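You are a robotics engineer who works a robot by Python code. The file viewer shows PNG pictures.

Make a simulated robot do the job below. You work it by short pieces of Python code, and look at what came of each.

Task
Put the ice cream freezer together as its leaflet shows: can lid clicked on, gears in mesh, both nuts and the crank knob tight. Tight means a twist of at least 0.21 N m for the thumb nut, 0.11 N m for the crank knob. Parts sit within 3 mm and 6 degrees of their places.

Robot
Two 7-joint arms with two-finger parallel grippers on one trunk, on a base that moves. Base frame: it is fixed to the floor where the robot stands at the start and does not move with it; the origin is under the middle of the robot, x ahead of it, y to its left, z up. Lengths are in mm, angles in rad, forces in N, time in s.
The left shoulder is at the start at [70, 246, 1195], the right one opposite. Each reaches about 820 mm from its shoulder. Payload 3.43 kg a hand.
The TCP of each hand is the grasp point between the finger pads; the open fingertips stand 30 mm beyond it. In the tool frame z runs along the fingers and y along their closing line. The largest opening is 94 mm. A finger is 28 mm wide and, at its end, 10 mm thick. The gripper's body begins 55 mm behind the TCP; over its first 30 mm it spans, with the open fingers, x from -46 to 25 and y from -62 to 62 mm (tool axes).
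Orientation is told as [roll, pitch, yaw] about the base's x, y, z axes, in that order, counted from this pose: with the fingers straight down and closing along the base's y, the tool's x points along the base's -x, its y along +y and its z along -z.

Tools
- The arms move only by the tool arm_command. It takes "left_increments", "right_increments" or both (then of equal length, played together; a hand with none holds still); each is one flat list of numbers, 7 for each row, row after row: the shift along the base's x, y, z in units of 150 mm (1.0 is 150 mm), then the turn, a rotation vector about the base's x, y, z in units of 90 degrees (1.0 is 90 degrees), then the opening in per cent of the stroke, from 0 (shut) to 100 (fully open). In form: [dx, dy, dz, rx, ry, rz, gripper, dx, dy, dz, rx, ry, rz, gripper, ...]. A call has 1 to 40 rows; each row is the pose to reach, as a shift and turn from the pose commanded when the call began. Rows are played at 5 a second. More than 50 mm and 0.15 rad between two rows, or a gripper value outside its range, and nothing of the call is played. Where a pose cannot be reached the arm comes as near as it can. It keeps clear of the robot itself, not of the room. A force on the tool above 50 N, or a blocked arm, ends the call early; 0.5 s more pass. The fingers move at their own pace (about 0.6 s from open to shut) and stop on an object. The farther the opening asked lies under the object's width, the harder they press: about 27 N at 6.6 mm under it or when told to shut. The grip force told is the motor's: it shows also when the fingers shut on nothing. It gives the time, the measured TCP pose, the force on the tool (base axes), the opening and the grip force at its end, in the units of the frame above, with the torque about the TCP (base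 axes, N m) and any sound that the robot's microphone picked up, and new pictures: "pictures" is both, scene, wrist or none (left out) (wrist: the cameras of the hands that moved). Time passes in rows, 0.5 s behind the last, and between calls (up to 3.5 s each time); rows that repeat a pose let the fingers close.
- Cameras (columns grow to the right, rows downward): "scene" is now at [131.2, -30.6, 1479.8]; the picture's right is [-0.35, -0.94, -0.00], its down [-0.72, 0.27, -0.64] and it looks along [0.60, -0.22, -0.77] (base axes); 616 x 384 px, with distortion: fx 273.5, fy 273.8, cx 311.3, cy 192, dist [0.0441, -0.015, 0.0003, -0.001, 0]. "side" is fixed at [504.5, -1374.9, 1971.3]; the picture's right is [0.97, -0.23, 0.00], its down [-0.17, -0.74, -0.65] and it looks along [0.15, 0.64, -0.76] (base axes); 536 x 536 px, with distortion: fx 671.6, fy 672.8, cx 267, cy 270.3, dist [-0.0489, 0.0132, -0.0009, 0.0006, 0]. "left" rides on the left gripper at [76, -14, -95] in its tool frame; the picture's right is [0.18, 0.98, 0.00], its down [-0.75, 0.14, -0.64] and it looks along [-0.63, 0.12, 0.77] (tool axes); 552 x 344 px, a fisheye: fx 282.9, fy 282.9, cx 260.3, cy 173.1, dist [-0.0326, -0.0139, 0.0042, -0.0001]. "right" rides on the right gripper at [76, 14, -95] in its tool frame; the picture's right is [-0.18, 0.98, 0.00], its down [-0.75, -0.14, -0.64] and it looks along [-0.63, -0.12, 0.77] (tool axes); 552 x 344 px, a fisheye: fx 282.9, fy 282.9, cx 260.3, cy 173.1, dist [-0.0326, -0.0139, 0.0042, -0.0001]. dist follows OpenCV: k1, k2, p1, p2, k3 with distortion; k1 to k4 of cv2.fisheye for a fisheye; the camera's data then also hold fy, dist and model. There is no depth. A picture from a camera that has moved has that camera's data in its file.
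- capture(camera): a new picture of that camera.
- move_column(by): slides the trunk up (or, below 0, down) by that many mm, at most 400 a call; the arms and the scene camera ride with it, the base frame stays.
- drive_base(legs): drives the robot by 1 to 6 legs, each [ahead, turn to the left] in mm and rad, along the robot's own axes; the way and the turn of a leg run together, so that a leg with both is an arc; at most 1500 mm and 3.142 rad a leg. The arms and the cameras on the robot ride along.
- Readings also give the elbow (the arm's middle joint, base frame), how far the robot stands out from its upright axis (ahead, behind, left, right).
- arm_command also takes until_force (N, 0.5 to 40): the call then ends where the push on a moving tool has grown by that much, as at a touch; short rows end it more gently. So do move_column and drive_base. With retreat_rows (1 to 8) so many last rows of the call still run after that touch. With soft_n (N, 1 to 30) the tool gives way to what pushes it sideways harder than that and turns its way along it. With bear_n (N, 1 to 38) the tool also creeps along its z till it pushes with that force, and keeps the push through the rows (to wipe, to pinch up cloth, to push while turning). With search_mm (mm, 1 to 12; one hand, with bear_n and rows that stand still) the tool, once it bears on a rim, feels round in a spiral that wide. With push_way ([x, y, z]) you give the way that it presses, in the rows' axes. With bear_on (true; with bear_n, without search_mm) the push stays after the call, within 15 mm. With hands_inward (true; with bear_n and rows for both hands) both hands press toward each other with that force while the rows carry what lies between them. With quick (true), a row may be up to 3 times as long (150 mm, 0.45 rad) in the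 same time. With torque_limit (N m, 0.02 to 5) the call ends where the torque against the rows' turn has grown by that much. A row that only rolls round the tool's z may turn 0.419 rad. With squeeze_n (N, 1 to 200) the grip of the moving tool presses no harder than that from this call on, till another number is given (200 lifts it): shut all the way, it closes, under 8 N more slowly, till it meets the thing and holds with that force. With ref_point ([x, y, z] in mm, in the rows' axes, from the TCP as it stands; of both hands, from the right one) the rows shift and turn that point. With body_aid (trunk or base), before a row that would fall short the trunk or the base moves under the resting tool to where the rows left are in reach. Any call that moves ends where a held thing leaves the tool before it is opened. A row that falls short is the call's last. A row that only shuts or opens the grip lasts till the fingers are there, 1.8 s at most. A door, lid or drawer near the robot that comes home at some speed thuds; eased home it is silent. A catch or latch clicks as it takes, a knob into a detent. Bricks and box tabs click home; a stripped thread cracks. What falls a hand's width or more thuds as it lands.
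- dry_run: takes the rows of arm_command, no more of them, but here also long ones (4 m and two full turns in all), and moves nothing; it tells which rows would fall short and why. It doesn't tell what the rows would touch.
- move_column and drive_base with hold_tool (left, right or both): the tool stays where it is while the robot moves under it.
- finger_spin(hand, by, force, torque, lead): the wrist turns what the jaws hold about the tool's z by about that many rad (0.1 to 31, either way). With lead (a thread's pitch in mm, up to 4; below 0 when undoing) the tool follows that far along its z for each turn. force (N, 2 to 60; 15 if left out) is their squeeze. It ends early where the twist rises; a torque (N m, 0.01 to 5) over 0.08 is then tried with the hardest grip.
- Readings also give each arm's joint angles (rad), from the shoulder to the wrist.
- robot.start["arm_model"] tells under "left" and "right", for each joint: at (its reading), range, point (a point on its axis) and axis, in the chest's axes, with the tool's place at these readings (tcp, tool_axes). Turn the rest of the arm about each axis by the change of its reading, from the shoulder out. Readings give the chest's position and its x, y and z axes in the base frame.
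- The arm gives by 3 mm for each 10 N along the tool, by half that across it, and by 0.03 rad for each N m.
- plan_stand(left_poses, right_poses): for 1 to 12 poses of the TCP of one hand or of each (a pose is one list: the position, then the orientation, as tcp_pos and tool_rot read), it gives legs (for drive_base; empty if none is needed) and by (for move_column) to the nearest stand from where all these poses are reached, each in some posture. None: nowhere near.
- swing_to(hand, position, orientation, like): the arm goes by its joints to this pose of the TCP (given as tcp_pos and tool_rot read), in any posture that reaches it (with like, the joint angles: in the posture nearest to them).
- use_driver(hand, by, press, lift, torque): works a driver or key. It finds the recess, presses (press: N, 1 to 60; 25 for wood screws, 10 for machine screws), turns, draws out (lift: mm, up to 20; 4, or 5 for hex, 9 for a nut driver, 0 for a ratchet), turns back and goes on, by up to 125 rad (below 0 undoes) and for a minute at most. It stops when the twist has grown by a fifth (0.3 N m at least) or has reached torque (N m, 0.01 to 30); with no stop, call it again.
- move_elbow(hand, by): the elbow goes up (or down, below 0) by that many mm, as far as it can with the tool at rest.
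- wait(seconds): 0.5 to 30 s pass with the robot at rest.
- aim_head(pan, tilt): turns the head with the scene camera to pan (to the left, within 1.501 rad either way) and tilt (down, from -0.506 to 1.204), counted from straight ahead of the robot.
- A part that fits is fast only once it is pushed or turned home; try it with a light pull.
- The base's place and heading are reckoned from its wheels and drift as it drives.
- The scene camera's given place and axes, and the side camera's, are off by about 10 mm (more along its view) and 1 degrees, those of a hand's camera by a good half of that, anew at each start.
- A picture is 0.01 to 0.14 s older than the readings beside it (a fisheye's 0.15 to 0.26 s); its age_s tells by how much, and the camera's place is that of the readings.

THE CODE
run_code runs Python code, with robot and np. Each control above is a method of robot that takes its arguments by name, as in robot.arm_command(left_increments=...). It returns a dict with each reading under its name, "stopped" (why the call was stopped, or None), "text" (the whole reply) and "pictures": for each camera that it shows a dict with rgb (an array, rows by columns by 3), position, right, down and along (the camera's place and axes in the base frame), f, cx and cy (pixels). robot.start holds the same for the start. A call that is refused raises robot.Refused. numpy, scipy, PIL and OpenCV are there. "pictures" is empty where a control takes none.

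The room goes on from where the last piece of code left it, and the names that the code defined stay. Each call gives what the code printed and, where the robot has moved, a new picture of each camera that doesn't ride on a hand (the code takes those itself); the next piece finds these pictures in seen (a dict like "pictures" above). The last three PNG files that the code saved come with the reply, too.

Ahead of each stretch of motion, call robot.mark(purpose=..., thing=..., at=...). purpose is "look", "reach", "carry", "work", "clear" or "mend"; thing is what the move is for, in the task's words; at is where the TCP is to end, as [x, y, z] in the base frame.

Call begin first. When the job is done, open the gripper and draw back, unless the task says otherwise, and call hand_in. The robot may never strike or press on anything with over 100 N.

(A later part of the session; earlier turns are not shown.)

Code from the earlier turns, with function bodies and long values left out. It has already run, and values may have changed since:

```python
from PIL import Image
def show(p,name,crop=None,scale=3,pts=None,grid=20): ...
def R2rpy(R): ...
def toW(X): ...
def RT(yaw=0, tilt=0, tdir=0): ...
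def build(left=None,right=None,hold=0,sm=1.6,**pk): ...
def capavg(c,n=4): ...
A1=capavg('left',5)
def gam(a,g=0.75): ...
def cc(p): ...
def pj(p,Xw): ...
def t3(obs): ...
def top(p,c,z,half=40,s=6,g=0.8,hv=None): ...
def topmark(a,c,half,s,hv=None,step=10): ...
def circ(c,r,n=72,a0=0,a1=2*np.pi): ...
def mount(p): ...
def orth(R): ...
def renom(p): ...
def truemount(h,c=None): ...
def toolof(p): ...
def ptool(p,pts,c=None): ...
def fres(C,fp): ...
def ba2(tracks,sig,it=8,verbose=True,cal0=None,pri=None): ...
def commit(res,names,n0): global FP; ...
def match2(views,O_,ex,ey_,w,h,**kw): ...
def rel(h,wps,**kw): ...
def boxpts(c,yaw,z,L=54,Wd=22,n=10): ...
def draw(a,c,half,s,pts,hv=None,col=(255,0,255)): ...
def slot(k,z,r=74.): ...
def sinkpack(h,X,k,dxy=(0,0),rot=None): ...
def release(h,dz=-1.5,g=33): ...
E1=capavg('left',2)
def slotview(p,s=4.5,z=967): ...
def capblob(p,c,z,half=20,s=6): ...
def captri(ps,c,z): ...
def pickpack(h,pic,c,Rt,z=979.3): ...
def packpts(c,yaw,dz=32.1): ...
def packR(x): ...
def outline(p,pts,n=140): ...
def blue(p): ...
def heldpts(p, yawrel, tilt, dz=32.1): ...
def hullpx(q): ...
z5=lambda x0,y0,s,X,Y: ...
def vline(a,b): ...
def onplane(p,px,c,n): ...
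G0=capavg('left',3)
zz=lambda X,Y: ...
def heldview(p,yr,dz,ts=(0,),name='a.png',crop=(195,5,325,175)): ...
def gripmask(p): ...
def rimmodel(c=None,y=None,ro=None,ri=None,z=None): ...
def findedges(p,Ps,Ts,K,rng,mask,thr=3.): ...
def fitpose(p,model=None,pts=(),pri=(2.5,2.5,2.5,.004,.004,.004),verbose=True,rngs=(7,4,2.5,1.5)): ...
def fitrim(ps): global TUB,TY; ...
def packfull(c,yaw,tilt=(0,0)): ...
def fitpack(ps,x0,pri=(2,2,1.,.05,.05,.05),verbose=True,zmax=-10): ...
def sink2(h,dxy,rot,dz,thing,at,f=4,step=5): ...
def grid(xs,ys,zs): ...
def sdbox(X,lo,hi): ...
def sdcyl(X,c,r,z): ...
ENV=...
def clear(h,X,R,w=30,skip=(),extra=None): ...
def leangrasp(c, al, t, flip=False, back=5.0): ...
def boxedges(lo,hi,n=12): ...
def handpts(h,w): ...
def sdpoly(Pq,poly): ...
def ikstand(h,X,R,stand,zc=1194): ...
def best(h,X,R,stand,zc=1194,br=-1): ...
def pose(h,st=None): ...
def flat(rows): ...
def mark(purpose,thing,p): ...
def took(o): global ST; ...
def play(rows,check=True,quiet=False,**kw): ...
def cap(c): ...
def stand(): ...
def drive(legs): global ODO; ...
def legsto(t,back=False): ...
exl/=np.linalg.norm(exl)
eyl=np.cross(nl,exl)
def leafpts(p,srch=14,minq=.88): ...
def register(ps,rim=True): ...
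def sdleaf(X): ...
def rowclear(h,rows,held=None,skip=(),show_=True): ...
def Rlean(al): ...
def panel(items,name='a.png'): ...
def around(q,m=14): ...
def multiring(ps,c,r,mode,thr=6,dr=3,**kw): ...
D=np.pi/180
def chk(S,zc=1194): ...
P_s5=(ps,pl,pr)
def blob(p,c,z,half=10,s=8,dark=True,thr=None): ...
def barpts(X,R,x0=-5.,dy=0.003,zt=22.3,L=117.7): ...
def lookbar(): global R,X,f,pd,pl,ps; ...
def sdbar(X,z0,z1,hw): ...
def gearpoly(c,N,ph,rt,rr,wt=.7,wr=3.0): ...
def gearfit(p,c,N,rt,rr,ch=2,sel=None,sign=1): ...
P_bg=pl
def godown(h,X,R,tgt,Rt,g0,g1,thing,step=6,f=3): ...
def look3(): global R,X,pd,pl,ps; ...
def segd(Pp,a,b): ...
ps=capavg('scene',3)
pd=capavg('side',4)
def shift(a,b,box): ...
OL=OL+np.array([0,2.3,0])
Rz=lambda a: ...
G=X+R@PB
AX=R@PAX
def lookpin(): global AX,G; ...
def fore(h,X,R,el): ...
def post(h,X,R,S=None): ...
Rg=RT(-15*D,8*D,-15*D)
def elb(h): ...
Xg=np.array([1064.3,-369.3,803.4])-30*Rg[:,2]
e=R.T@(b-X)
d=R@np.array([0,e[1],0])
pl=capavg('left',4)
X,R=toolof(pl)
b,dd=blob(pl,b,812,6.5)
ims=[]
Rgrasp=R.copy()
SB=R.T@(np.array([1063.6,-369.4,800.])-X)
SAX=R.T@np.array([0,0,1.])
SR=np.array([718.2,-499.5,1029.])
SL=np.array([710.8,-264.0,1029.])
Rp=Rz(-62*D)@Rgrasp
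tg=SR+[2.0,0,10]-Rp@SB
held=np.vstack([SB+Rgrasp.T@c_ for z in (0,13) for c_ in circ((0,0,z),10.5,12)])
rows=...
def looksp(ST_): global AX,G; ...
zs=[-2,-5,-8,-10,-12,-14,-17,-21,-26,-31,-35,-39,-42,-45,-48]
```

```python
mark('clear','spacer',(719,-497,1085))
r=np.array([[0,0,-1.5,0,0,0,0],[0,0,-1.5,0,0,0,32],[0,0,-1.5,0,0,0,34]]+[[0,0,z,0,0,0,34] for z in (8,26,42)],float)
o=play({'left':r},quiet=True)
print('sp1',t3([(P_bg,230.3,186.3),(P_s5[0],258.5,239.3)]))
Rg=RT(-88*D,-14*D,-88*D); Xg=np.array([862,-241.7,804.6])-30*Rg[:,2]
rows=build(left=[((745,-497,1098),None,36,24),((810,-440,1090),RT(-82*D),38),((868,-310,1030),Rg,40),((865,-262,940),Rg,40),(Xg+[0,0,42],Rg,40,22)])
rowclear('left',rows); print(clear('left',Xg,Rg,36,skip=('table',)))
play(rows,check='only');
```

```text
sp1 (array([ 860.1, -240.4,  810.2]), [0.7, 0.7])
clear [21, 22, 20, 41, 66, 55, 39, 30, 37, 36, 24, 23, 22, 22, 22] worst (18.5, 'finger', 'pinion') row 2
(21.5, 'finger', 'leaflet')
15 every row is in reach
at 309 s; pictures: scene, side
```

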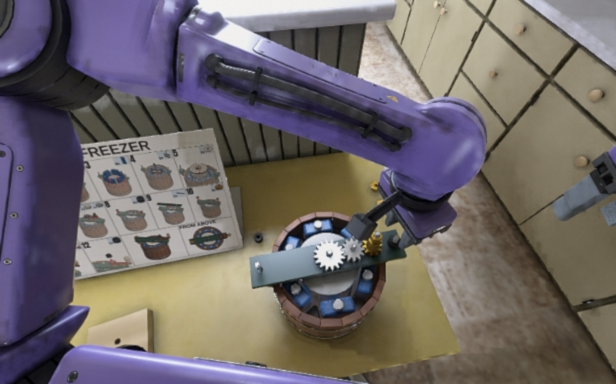

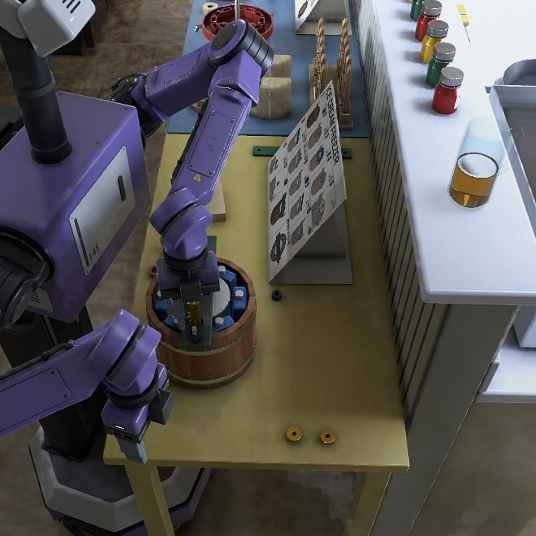

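```python
mark('reach','spacer',Xg)
o=play(rows)
pl=capavg('left',3); X,R=toolof(pl); print(X,R2rpy(R),'elbow',elb('left').round(),fore('left',X,R,elb('left')),fore('left',Xg,Rg,elb('left')-[0,0,25]))
b,dd=blob(pl,(862,-241),812.5,6.5); print(b,dd)
a=top(pl,b,812.5,20,12); topmark(a,b,20,12,step=5); Image.fromarray(a).save('b.png')
show(dict(rgb=gam(pl['rgb'])),'a.png',None,2)
```

```text
t=312 stopped=None
 left p=[ 862.5 -247.7  875.3] rpy=[ 0.002  0.24  -1.535] F=[ 0.3  0.7 -0.4] T=[ 0.03  0.01 -0.03] w=36.7 gf=0.0 q=[ 1.88  0.62  0.89  2.02 -1.1  -1.5   0.5 ]
 left joints allow a turn about the tool's z of: [3.665, -3.491]
[ 861.84979236 -247.87685953  875.21740253] [ 1.39488169e-03  2.40605969e-01 -1.53515006e+00] elbow [ 843.   -7. 1235.] (104, 'tub') (76, 'tub')
[ 861.42 -240.69  812.5 ] 9.71
at 312 s; pictures: scene, side, b.png, a.png
```

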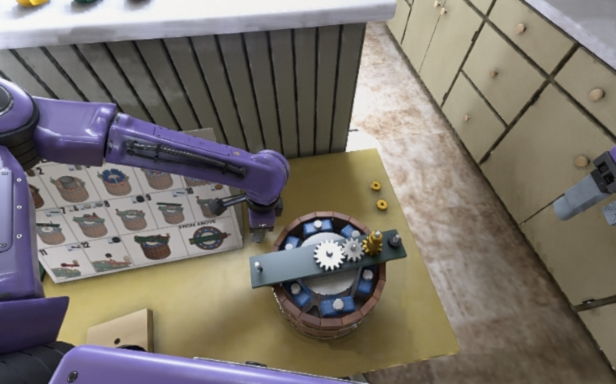

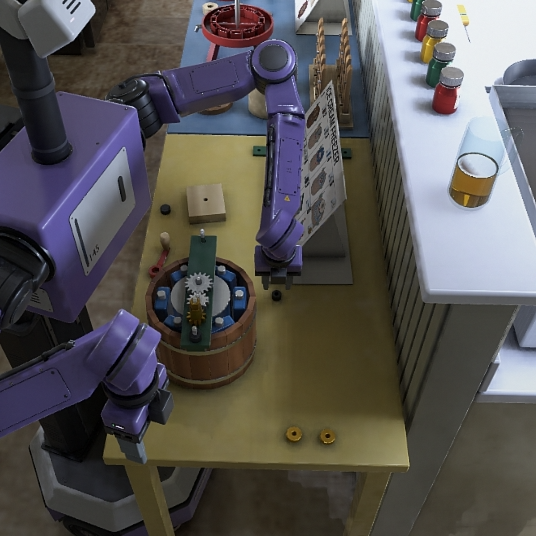

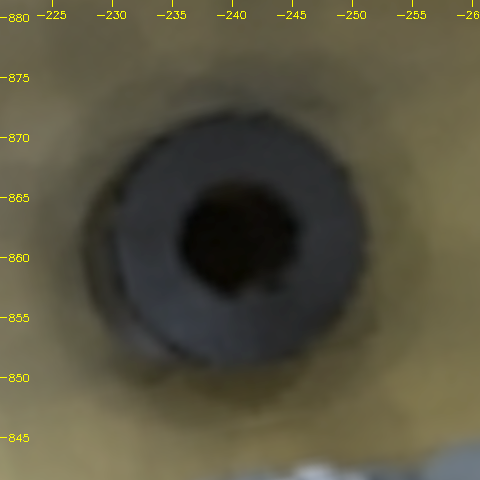

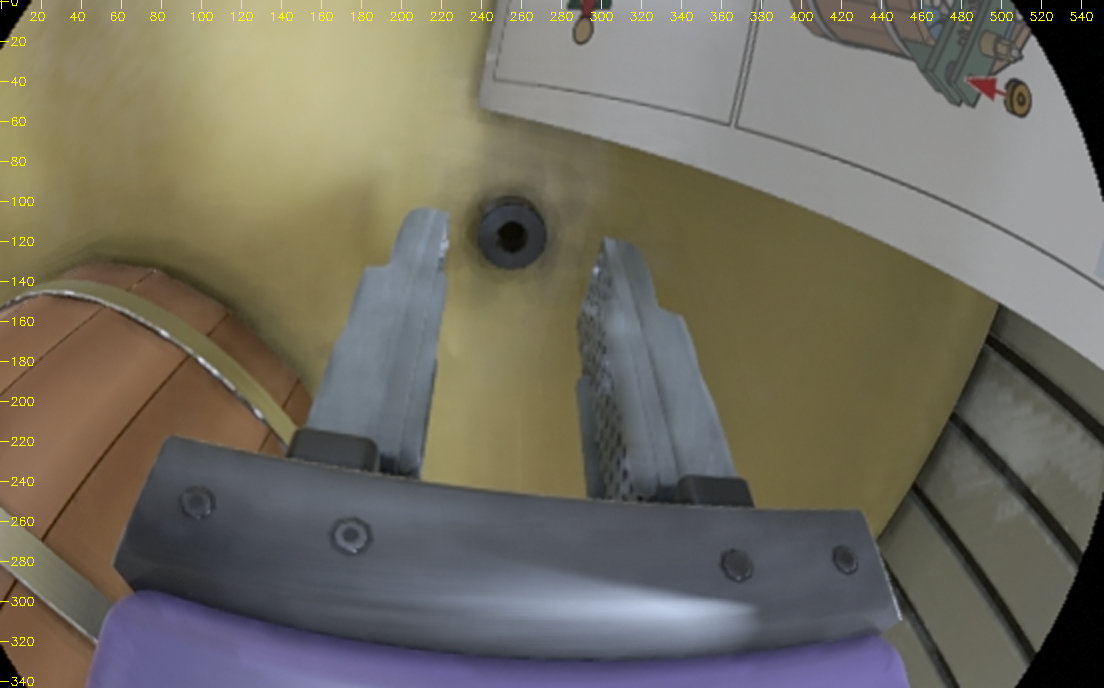

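```python
Xg=np.array([861.4,-238.5,804.6])-30*Rg[:,2]
o=godown('left',X,R,Xg,Rg,40,34,'spacer')
pl=capavg('left',2); X,R=toolof(pl); b,dd=blob(pl,b,812.5,6.5)
e=R.T@(b-X); print('before closing',b,dd,e.round(2))
d=R@np.array([0,e[1],0])
o=play({'left':np.array([[d[0],d[1],0,0,0,0,0]]*3,float)},check=False)
pl=capavg('left',4); X,R=toolof(pl); P_sp1=pl; b,dd=blob(pl,b,812.5,6.5); print(b,dd,(R.T@(b-X)).round(2),X,R2rpy(R))
ims=[]
for z in (812.5,800):
    a=top(pl,b,z,20,12,g=.55); topmark(a,b,20,12,step=5); draw(a,b,20,12,circ(b,10.5,36)); ims.append(a)
Image.fromarray(np.hstack(ims)).save('b.png')
```

```text
move [ -0.2   2.1 -41.5] [ 0.004  0.001 -0.   ]
t=315 stopped=None
 left p=[ 862.  -246.7  833.9] rpy=[-0.002  0.245 -1.533] F=[ 0.4  0.7 -0.7] T=[-0.02  0.01 -0.02] w=31.8 gf=0.2 q=[ 1.78  0.59  0.87  1.97 -1.19 -1.43  0.49]
 left joints allow a turn about the tool's z of: [3.665, -3.491]
before closing [ 862.67 -241.15  812.5 ] 9.62 [-0.04  1.53 22.06]
t=315 stopped=None
 left p=[ 862.9 -245.7  833.7] rpy=[-0.002  0.245 -1.533] F=[-0.4  0.5 -0.4] T=[ 0.01 -0.02 -0.03] w=20.6 gf=27.0 q=[ 1.78  0.59  0.87  1.96 -1.19 -1.43  0.49]
 left joints allow a turn about the tool's z of: [3.665, -3.491] | left_mean force: [-0.31, -0.03, -0.11] | right_mean force: [-0.52, 0.06, -0.41]
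[ 862.73 -241.06  812.5 ] 10.27 [-0.34  0.2  21.76] [ 862.7410649  -245.99484888  833.6938871 ] [-1.26114909e-03  2.44362113e-01 -1.53393679e+00]
at 315 s; pictures: scene, side, b.png
```

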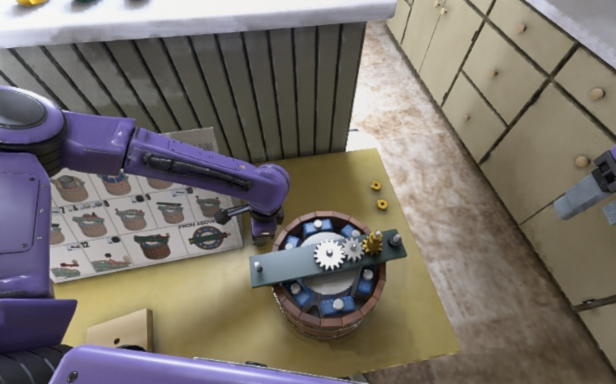

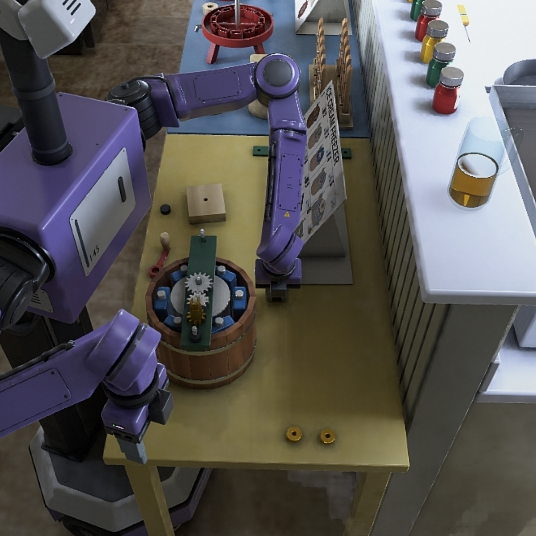

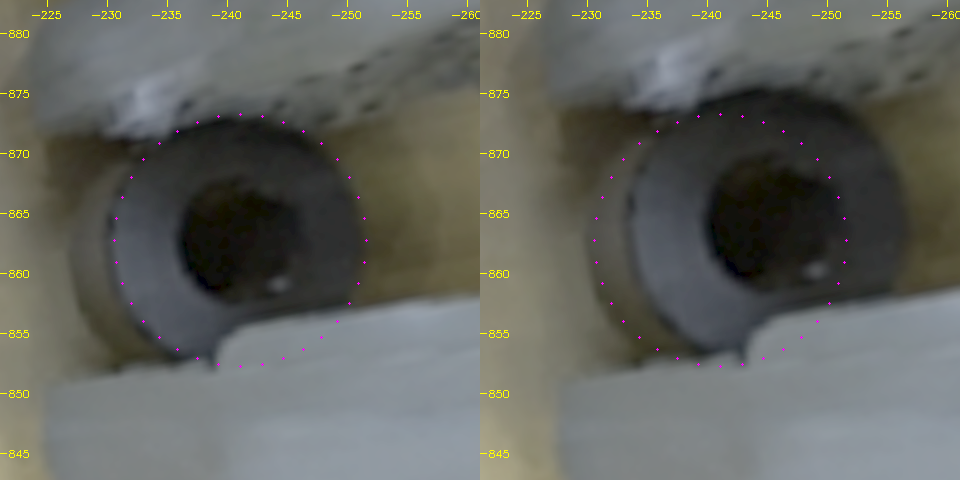

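```python
Rgrasp=R.copy(); SB=R.T@(np.array([862.5,-240.6,800.])-X); SAX=R.T@np.array([0,0,1.]); print(SB)
Rp=Rz(30*D)@Rgrasp
tg=SL+[2.0,0,10]-Rp@SB; print(tg)
held=np.vstack([SB+Rgrasp.T@c_ for z in (0,13) for c_ in circ((0,0,z),10.5,12)])
rows=build(left=[(X+[1,0,50],None,0,22),((862,-250,980),None,0),((835,-258,1070),Rz(15*D)@Rgrasp,0),((770,tg[1],1088),Rp,0,30),(tg+[0,0,12],Rp,0,20),(tg,Rp,0,8)])
rowclear('left',rows,held=held,skip=(('finger','table'),('held','table')))
play(rows,check='only')
r2={'left':np.vstack([rows['left'][-1],rows['left'][-1]-[0,0,44,0,0,0,0]])}
print(robot.dry_run(left_increments=flat(np.vstack([rows['left'],r2['left'][1:]])))['text'])
```

```text
[-2.91217068e+00  7.83771883e-04  3.39994088e+01]
[ 715.70619277 -268.55154373 1072.6938871 ]
clear [19, 19, 19, 23, 40, 61, 62, 69, 62, 42, 30, 22, 18, 12, 10] worst (9.7, 'held', 'studs') row 14
15 every row is in reach
every row is in reach
at 315 s; pictures: scene, side
```

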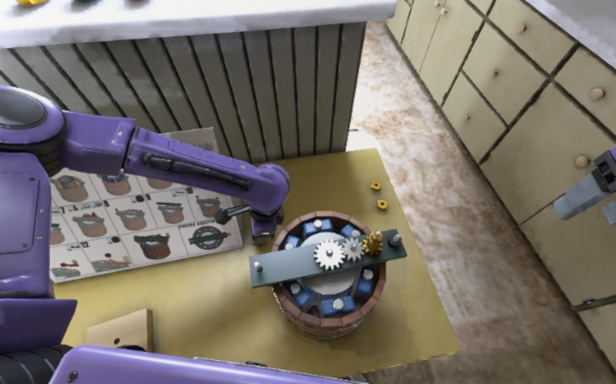

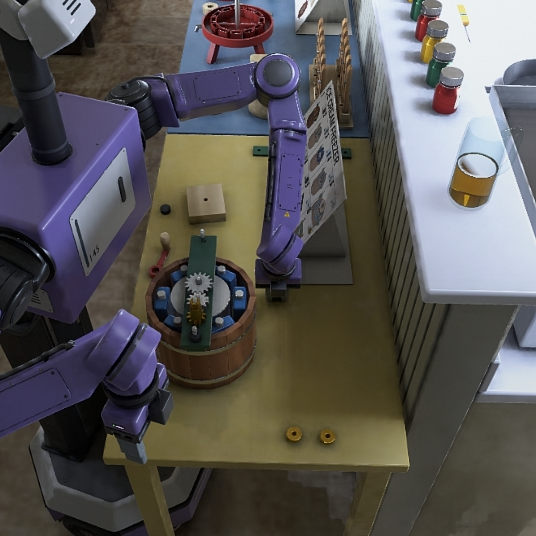

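```python
mark('carry','spacer',tg-[0,0,40])
o=play(rows)
looksp(SL)
show(dict(rgb=gam(pl['rgb'])),'b.png',None,2,pts=pj(pl,rimmodel()[0]))
```

```text
t=319 stopped=None
 left p=[ 716.4 -271.  1073.3] rpy=[-0.004  0.252 -1.01 ] F=[-0.8  0.1 -0.1] T=[-0.02  0.01  0.01] w=20.6 gf=26.9 q=[ 2.53  0.57  1.04  2.34 -0.27 -1.6   1.12]
 left joints allow a turn about the tool's z of: [5.411, -2.269]
scene 184 n 155 med 0.16 extra [-0.2  0.2  0.1] [ 0.0008  0.0002 -0.0007] 
left 183 n 55 med 0.12 extra [-1.1 -0.7 -2.5] [-0.0002  0.0008 -0.0005] tool [ 714.5 -270.1 1075.3] shift [-2.1  0.5  1.9] [-0.004  0.252 -1.01 ]
base [ 711.3 -265.4 1041.7] axis [ 0.006 -0.005  1.   ]
at 319 s; pictures: scene, side, a.png, b.png
```

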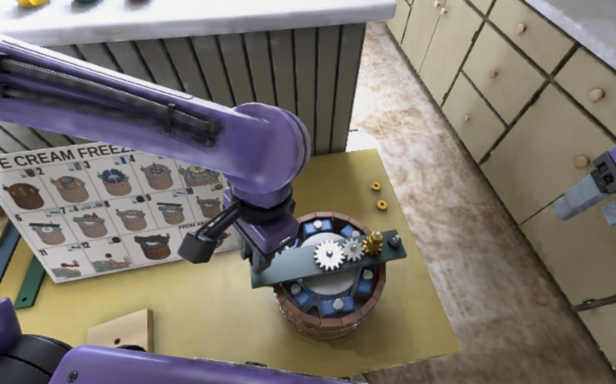

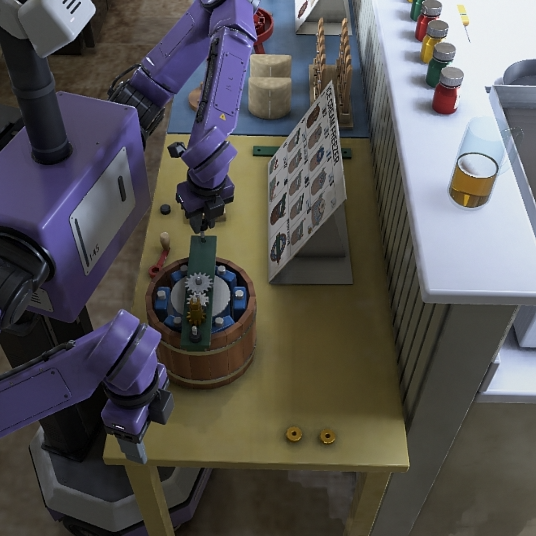

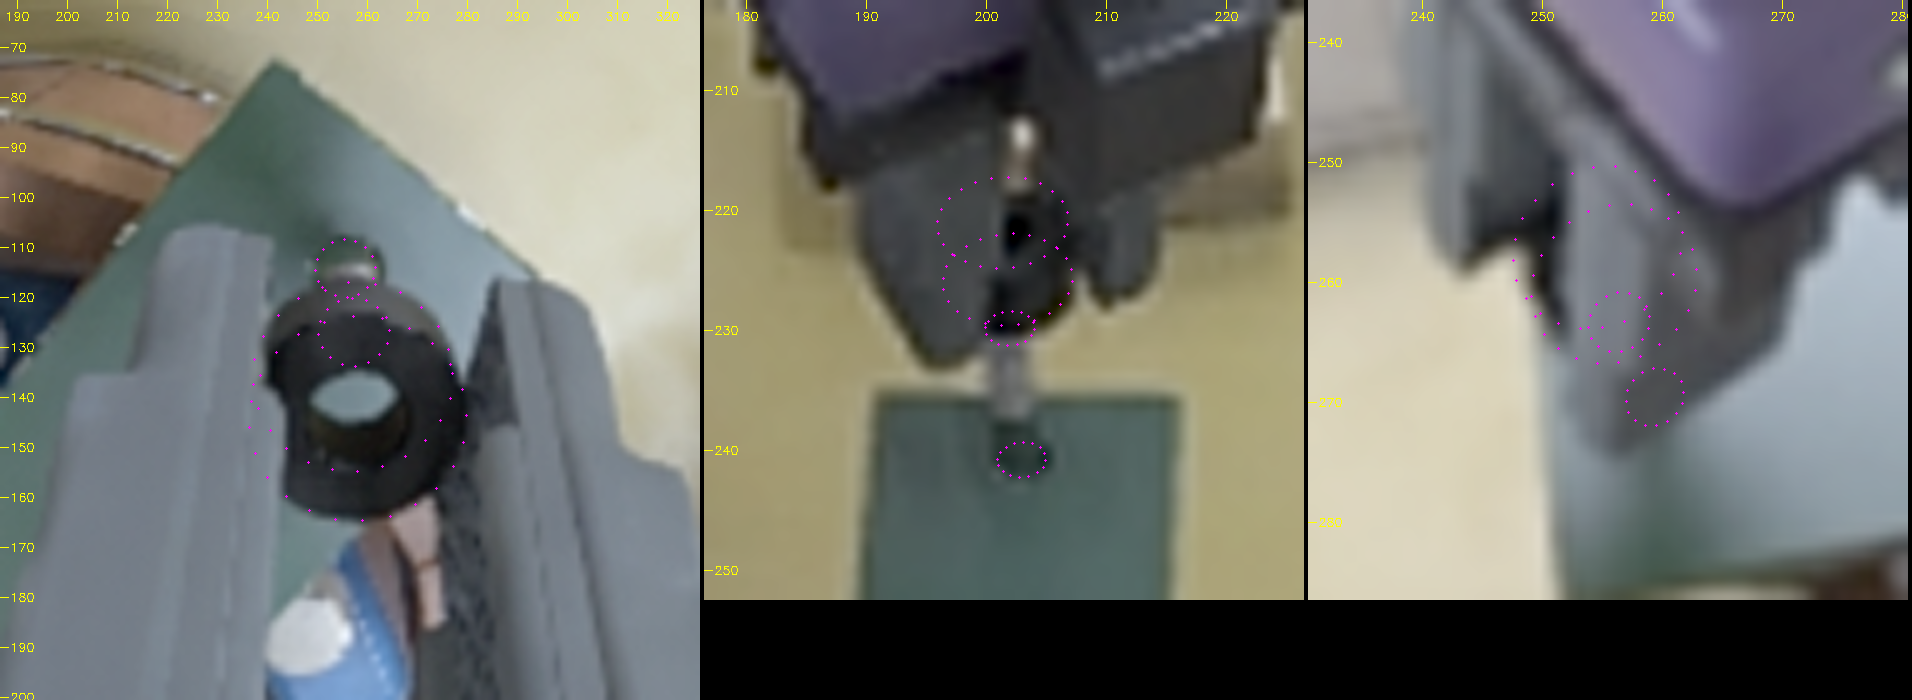

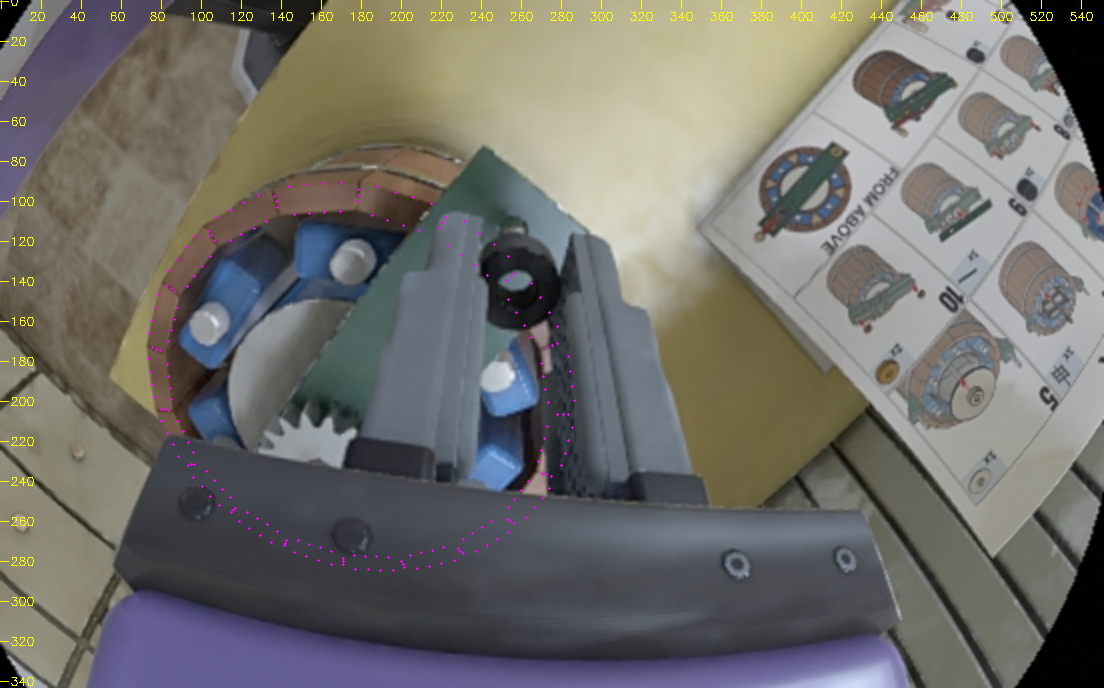

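```python
mark('carry','spacer',tg-[0,0,40])
zs=[-2,-5,-8,-10,-12,-14,-17,-21,-26,-31,-35,-39,-42,-45,-48]
o=play({'left':np.array([[-0.3,1.4,z,0,0,0,0] for z in zs],float)},until_force=6)
looksp(SL)
```

```text
t=322 stopped=stopped in row 14 (left hand): the force on the tool changed by as much as was asked; the commanded pose now lies on the row's line, as far along as the tool got
 left p=[ 715.1 -268.1 1033.4] rpy=[-0.002  0.251 -1.01 ] F=[-0.2  0.7  0.6] T=[-0.01 -0.01 -0.01] w=20.6 gf=27.3 q=[ 2.44  0.54  1.    2.38 -0.43 -1.48  1.12]
 left joints allow a turn about the tool's z of: [5.236, -2.443] | stopped in row 14 (left hand): the force on the tool changed by as much as was asked; the commanded pose now lies on the row's line, as far along as the tool got
scene 187 n 161 med 0.16 extra [-0.2  0.1  0.2] [ 0.0011  0.0001 -0.0007] 
left 186 n 47 med 0.13 extra [-0.7  0.  -1.1] [-0.      0.0008 -0.0015] tool [ 714.2 -268.5 1034.4] shift [-1.  -0.2  1. ] [-1.000e-03  2.500e-01 -1.011e+00]
base [ 711.2 -263.7 1000.7] axis [ 0.003 -0.005  1.   ]
at 322 s; pictures: scene, side, a.png
```

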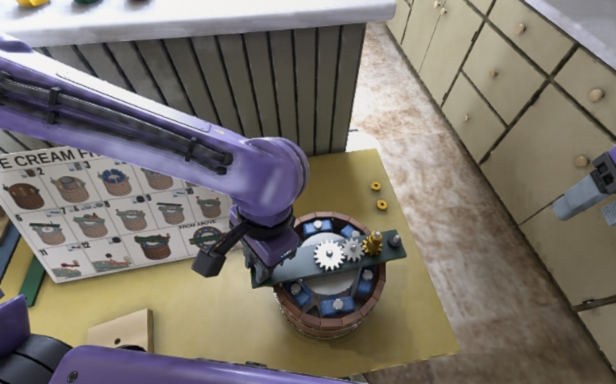

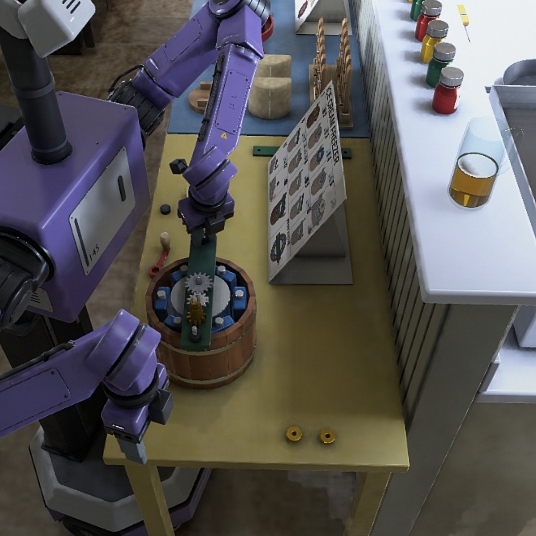

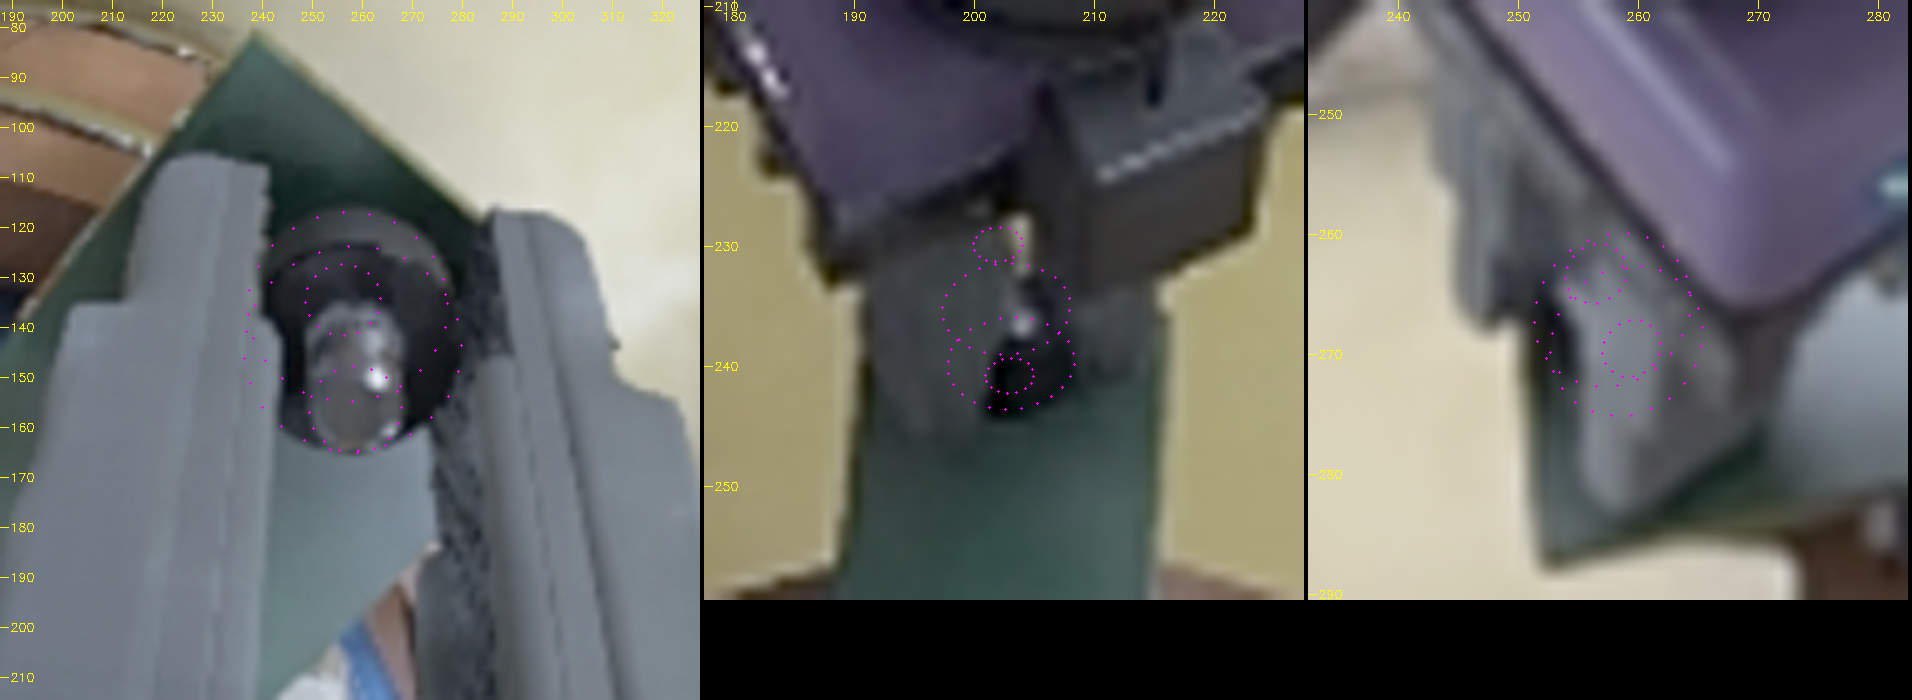

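```python
cands={k:v for k,v in globals().items() if isinstance(v,dict) and 'rgb' in v and 'cam' in v}
res=[]
for k,q in cands.items():
    try:
        px=pj(q,np.array([[921,268,807.],[802,268,807],[1040,268,807]])); c=toW(cc(q)['position']); H,Wd=q['rgb'].shape[:2]
        ok=((px[:,0]>10)&(px[:,0]<Wd-10)&(px[:,1]>5)&(px[:,1]<H-5)).all() and (np.array([921,268,807.])-c)@toW(cc(q)['along'])>0
        if ok and q['cam']!='side': res.append((k,q['cam'],c.round().tolist()))
    except Exception as e: pass
print(res)
```

```text
[('L', 'left', [408.0, 67.0, 1298.0]), ('R_', 'right', [388.0, -374.0, 1224.0]), ('q', 'left', [714.0, -460.0, 1178.0]), ('A1', 'left', [705.0, 31.0, 1092.0]), ('A2', 'left', [703.0, -85.0, 1103.0]), ('A3', 'left', [668.0, -73.0, 1113.0]), ('L1', 'left', [713.0, -340.0, 1299.0]), ('B1', 'left', [682.0, -56.0, 1031.0]), ('B2', 'left', [682.0, -56.0, 1030.0]), ('B3', 'left', [664.0, -317.0, 1256.0]), ('C1', 'left', [691.0, 39.0, 1128.0]), ('C2', 'left', [694.0, 37.0, 1069.0]), ('C3', 'left', [694.0, 37.0, 1070.0]), ('C4', 'left', [696.0, -371.0, 1258.0]), ('C5', 'left', [695.0, -374.0, 1091.0]), ('E1', 'left', [692.0, 205.0, 1120.0]), ('E2', 'left', [618.0, -371.0, 1258.0]), ('E3', 'left', [617.0, -371.0, 1258.0]), ('E4', 'left', [622.0, -370.0, 1093.0]), ('F1', 'left', [495.0, -288.0, 1127.0]), ('F2', 'left', [563.0, -400.0, 1254.0]), ('F3', 'left', [567.0, -401.0, 1091.0]), ('G1', 'right', [898.0, -598.0, 1122.0]), ('G0', 'left', [649.0, 276.0, 1205.0]), ('G2', 'right', [637.0, -501.0, 1251.0]), ('G3', 'right', [636.0, -500.0, 1104.0]), ('G4', 'right', [638.0, -499.0, 1104.0]), ('G5', 'right', [635.0, -499.0, 1086.0]), ('mp', 'left', [707.0, 32.0, 1091.0]), ('M2', 'left', [594.0, 33.0, 1226.0]), ('N1', 'left', [605.0, 18.0, 1134.0]), ('N2', 'left',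 [607.0, 16.0, 1074.0]), ('N3', 'left', [637.0, -396.0, 1271.0]), ('N4', 'left', [641.0, -398.0, 1093.0]), ('O1', 'left', [569.0, 215.0, 997.0]), ('O3', 'left', [636.0, -397.0, 1167.0]), ('ps', 'scene', [552.0, -323.0, 1455.0]), ('P_bg', 'left', [925.0, -383.0, 979.0]), ('P_b7', 'left', [714.0, -460.0, 1178.0]), ('P_sg', 'left', [934.0, -482.0, 975.0]), ('P_post', 'left', [740.0, -500.0, 1156.0]), ('P_b8', 'left', [739.0, -498.0, 1180.0])]
at 322 s; pictures: none, as the robot has not moved
```

```python
ims=[]
for q in (G0,E1,A1,ps,pd):
    c=(921,262); a=top(q,c,807,145,3,hv=55); topmark(a,c,145,3,hv=55,step=20); ims.append(a)
Image.fromarray(np.hstack(ims)).save('a.png')
edge=np.array([[827+152*s,222.3,802+264*s] for s in np.linspace(0,1,30)])
panel([(G0,(0,0,552,344),1.5,pj(G0,edge-[0,2.3,0])),(E1,(0,0,552,344),1.5,pj(E1,edge-[0,2.3,0]))],'b.png') if 0 else None
show(dict(rgb=gam(G0['rgb'])),'b.png',None,2,pts=pj(G0,edge-[0,2.3,0])); show(dict(rgb=gam(E1['rgb'])),'c.png',None,2,pts=pj(E1,edge-[0,2.3,0]))
print(OL,exl,eyl)
```

```text
[ 969.77824516  202.57495547 1048.        ] [ 0.0293432 -0.9995694  0.       ] [-0.4994735  -0.01466246 -0.86620508]
at 322 s; pictures: a.png, b.png, c.png
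```

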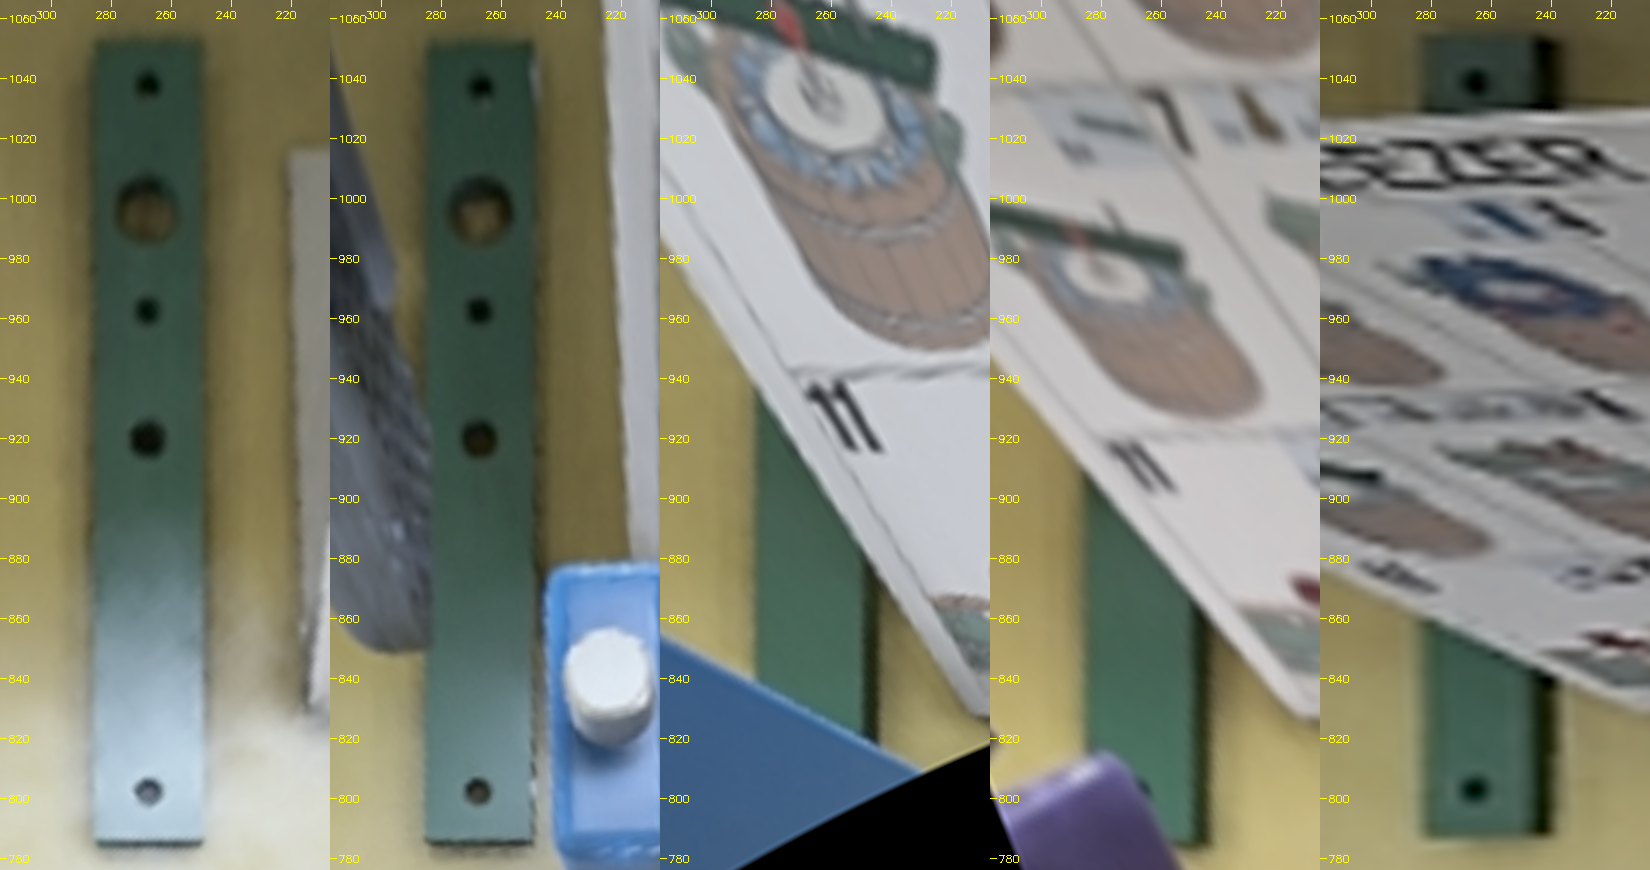

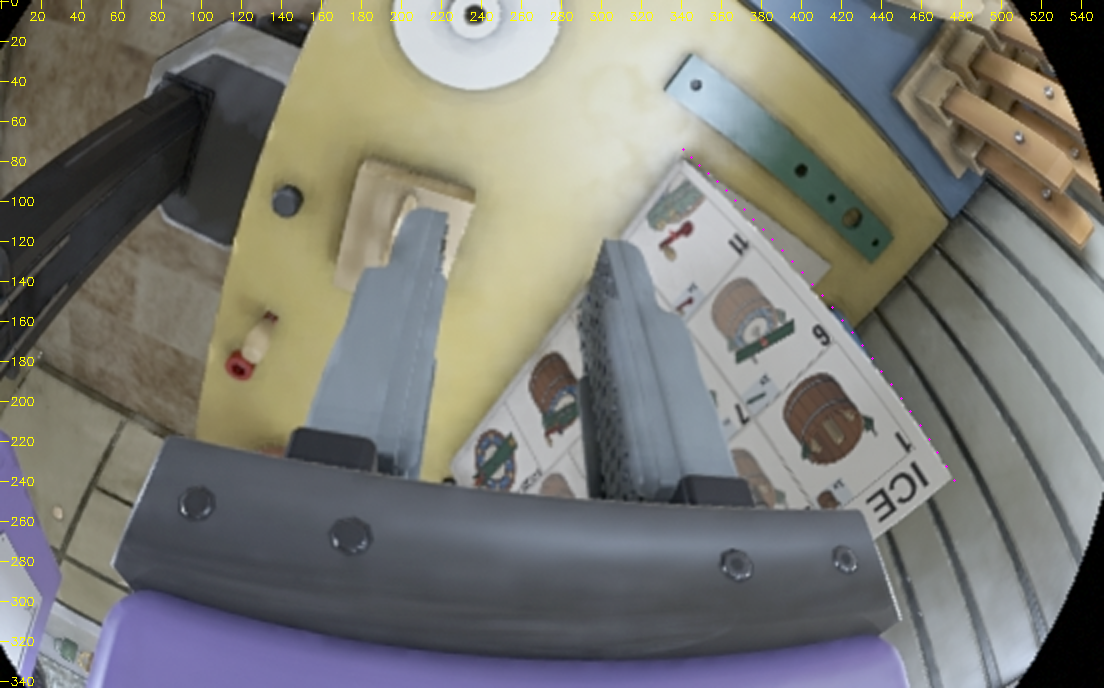

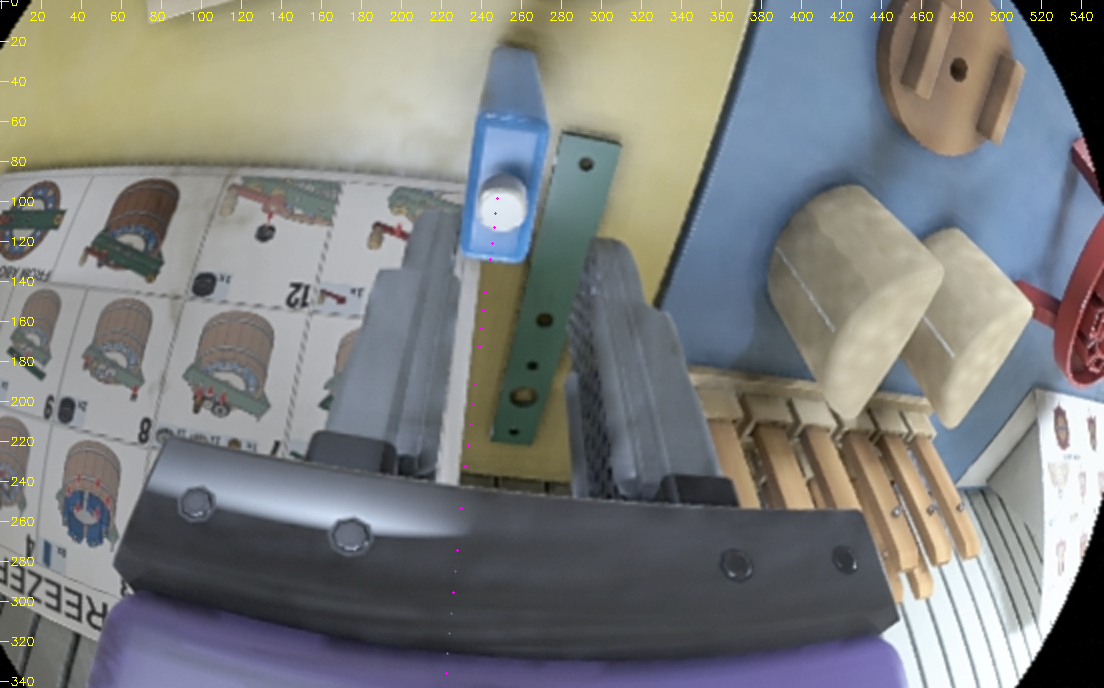

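```python
def sdleaf(X):
    Pq=np.c_[X[:,0]+.027*(X[:,1]-215),X[:,2]]; out=[]
    for poly,hv in (([[827,802],[979,1066],[984,1063],[832,800]],210.5),([[829,800],[955,1015],[1016,800]],135),([[829,800],[829,804],[1025,804],[1025,800]],210.5)):
        d=np.c_[sdpoly(Pq,poly),np.abs(X[:,1]-6-.029*(X[:,0]-828))-hv]; out.append(np.linalg.norm(np.maximum(d,0),axis=1)+np.minimum(d.max(1),0))
    return np.min(out,0)
ENV['leaflet']=sdleaf
ENV['spacers']=lambda X:np.minimum(sdcyl(X,SL,10.5,1011),sdcyl(X,SR,10.5,1011))
for z in (1060,1000,950,900,860,831): print(z,clear('left',np.array([919,289,z]),RT(0),86,skip=('table',)),post('left',(919,289,z),RT(0)))
mark('clear','spacer',(716,-270,1076))
r=np.array([[0,0,-1.5,0,0,0,0],[0,0,-1.5,0,0,0,32],[0,0,-1.5,0,0,0,34]]+[[0,0,z,0,0,0,34] for z in (8,26,42)],float)
o=play({'left':r},quiet=True)
rows=build(left=[((770,-262,1105),RT(-50*D,-10*D,-50*D),40,30),((865,-150,1115),RT(-30*D),55),((895,0,1118),RT(-15*D),70),((900,170,1112),RT(0),85),((915,285,1095),RT(0),90),((919,289,1050),RT(0),90,24)])
rowclear('left',rows); play(rows,check='only');
```

```text
1060 (27.0, 'finger', 'leaflet') [(1153, 0.45, (154, 'counter')), (1325, 0.76, (154, 'counter')), (1398, 0.16, (154, 'counter'))]
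1000 (13.8, 'finger', 'leaflet') [(1156, 0.43, (140, 'leaflet')), (1324, 0.33, (153, 'counter')), (1374, 0.27, (153, 'counter'))]
950 (10.1, 'body', 'leaflet') [(1160, 0.67, (118, 'leaflet')), (1313, 0.81, (118, 'leaflet')), (1349, 0.37, (118, 'leaflet'))]
900 (10.1, 'body', 'leaflet') [(1152, 0.68, (94, 'leaflet')), (1293, 0.05, (93, 'leaflet')), (1318, 0.23, (94, 'leaflet'))]
860 (10.7, 'body', 'leaflet') [(1155, 0.73, (82, 'leaflet')), (1269, 0.93, (79, 'leaflet')), (1290, 0.13, (82, 'leaflet'))]
831 (11.2, 'body', 'leaflet') [(1152, 0.84, (55, 'leaflet')), (1241, 0.16, (76, 'leaflet')), (1268, 0.71, (75, 'leaflet'))]
clear [22, 35, 51, 74, 105, 102, 87, 80, 74, 68, 66, 65, 64, 64, 61, 53, 44, 35, 26, 24] worst (20.3, 'finger', 'studs') row 0
20 every row is in reach
at 324 s; pictures: scene, side
```

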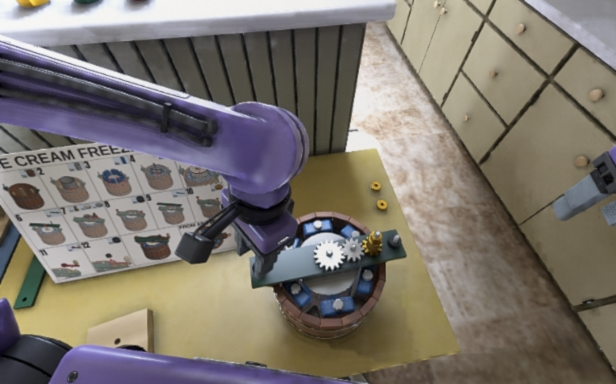

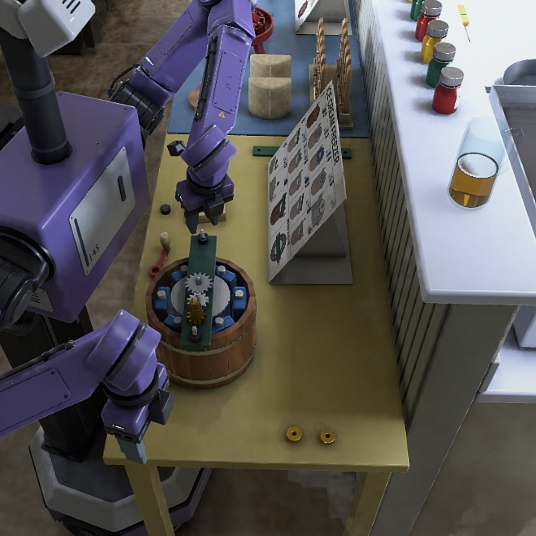

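```python
rows=build(left=[((770,-262,1105),RT(-50*D,-10*D,-50*D),40,30),((865,-150,1115),RT(-30*D),45),((895,0,1118),RT(-15*D),50),((900,170,1112),RT(0),55),((915,295,1095),RT(0),60),((919,299,1040),RT(0),60,24)])
rowclear('left',rows)
mark('reach','top bar',(919,289,831))
o=play(rows)
pl=capavg('left',3); X,R=toolof(pl); print(X,R2rpy(R),'elbow',elb('left').round(),fore('left',X,R,elb('left')))
edge=np.array([[827+152*s,216.5+4.4*s,802+264*s] for s in np.linspace(0,1,30)])
TH=np.array([[802.3,267.5,808],[919.6,267.4,808],[962.6,267.4,808],[996,267.3,808],[1037.5,267.2,808]])
show(dict(rgb=gam(pl['rgb'])),'a.png',None,2.5,pts=pj(pl,np.vstack([edge,TH])))
for h_ in TH[1:]: print(blob(pl,h_,808,14))
```

```text
clear [22, 34, 51, 73, 104, 106, 91, 83, 77, 72, 68, 67, 66, 65, 61, 55, 48, 51, 47, 43, 43] worst (20.3, 'finger', 'studs') row 0
t=329 stopped=None
 left p=[ 920.4  299.9 1038.4] rpy=[ 0.     0.004 -0.008] F=[-1.2  0.8  0.2] T=[-0.02 -0.01 -0.01] w=55.5 gf=0.0 q=[ 2.01  1.85  1.44  1.38 -0.89 -2.33  0.65]
 left joints allow a turn about the tool's z of: [4.014, -2.443]
[ 919.64494368  299.25449371 1038.46930053] [-0.00089535  0.00354904 -0.00790312] elbow [ 610.  210. 1144.] (152, 'counter')
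(array([920.74, 267.99, 808.  ]), np.float64(11.78))
(array([963.58, 268.08, 808.  ]), np.float64(8.24))
(array([997.5 , 267.97, 808.  ]), np.float64(21.87))
(array([1038.75,  267.81,  808.  ]), np.float64(8.53))
at 329 s; pictures: scene, side, a.png
```

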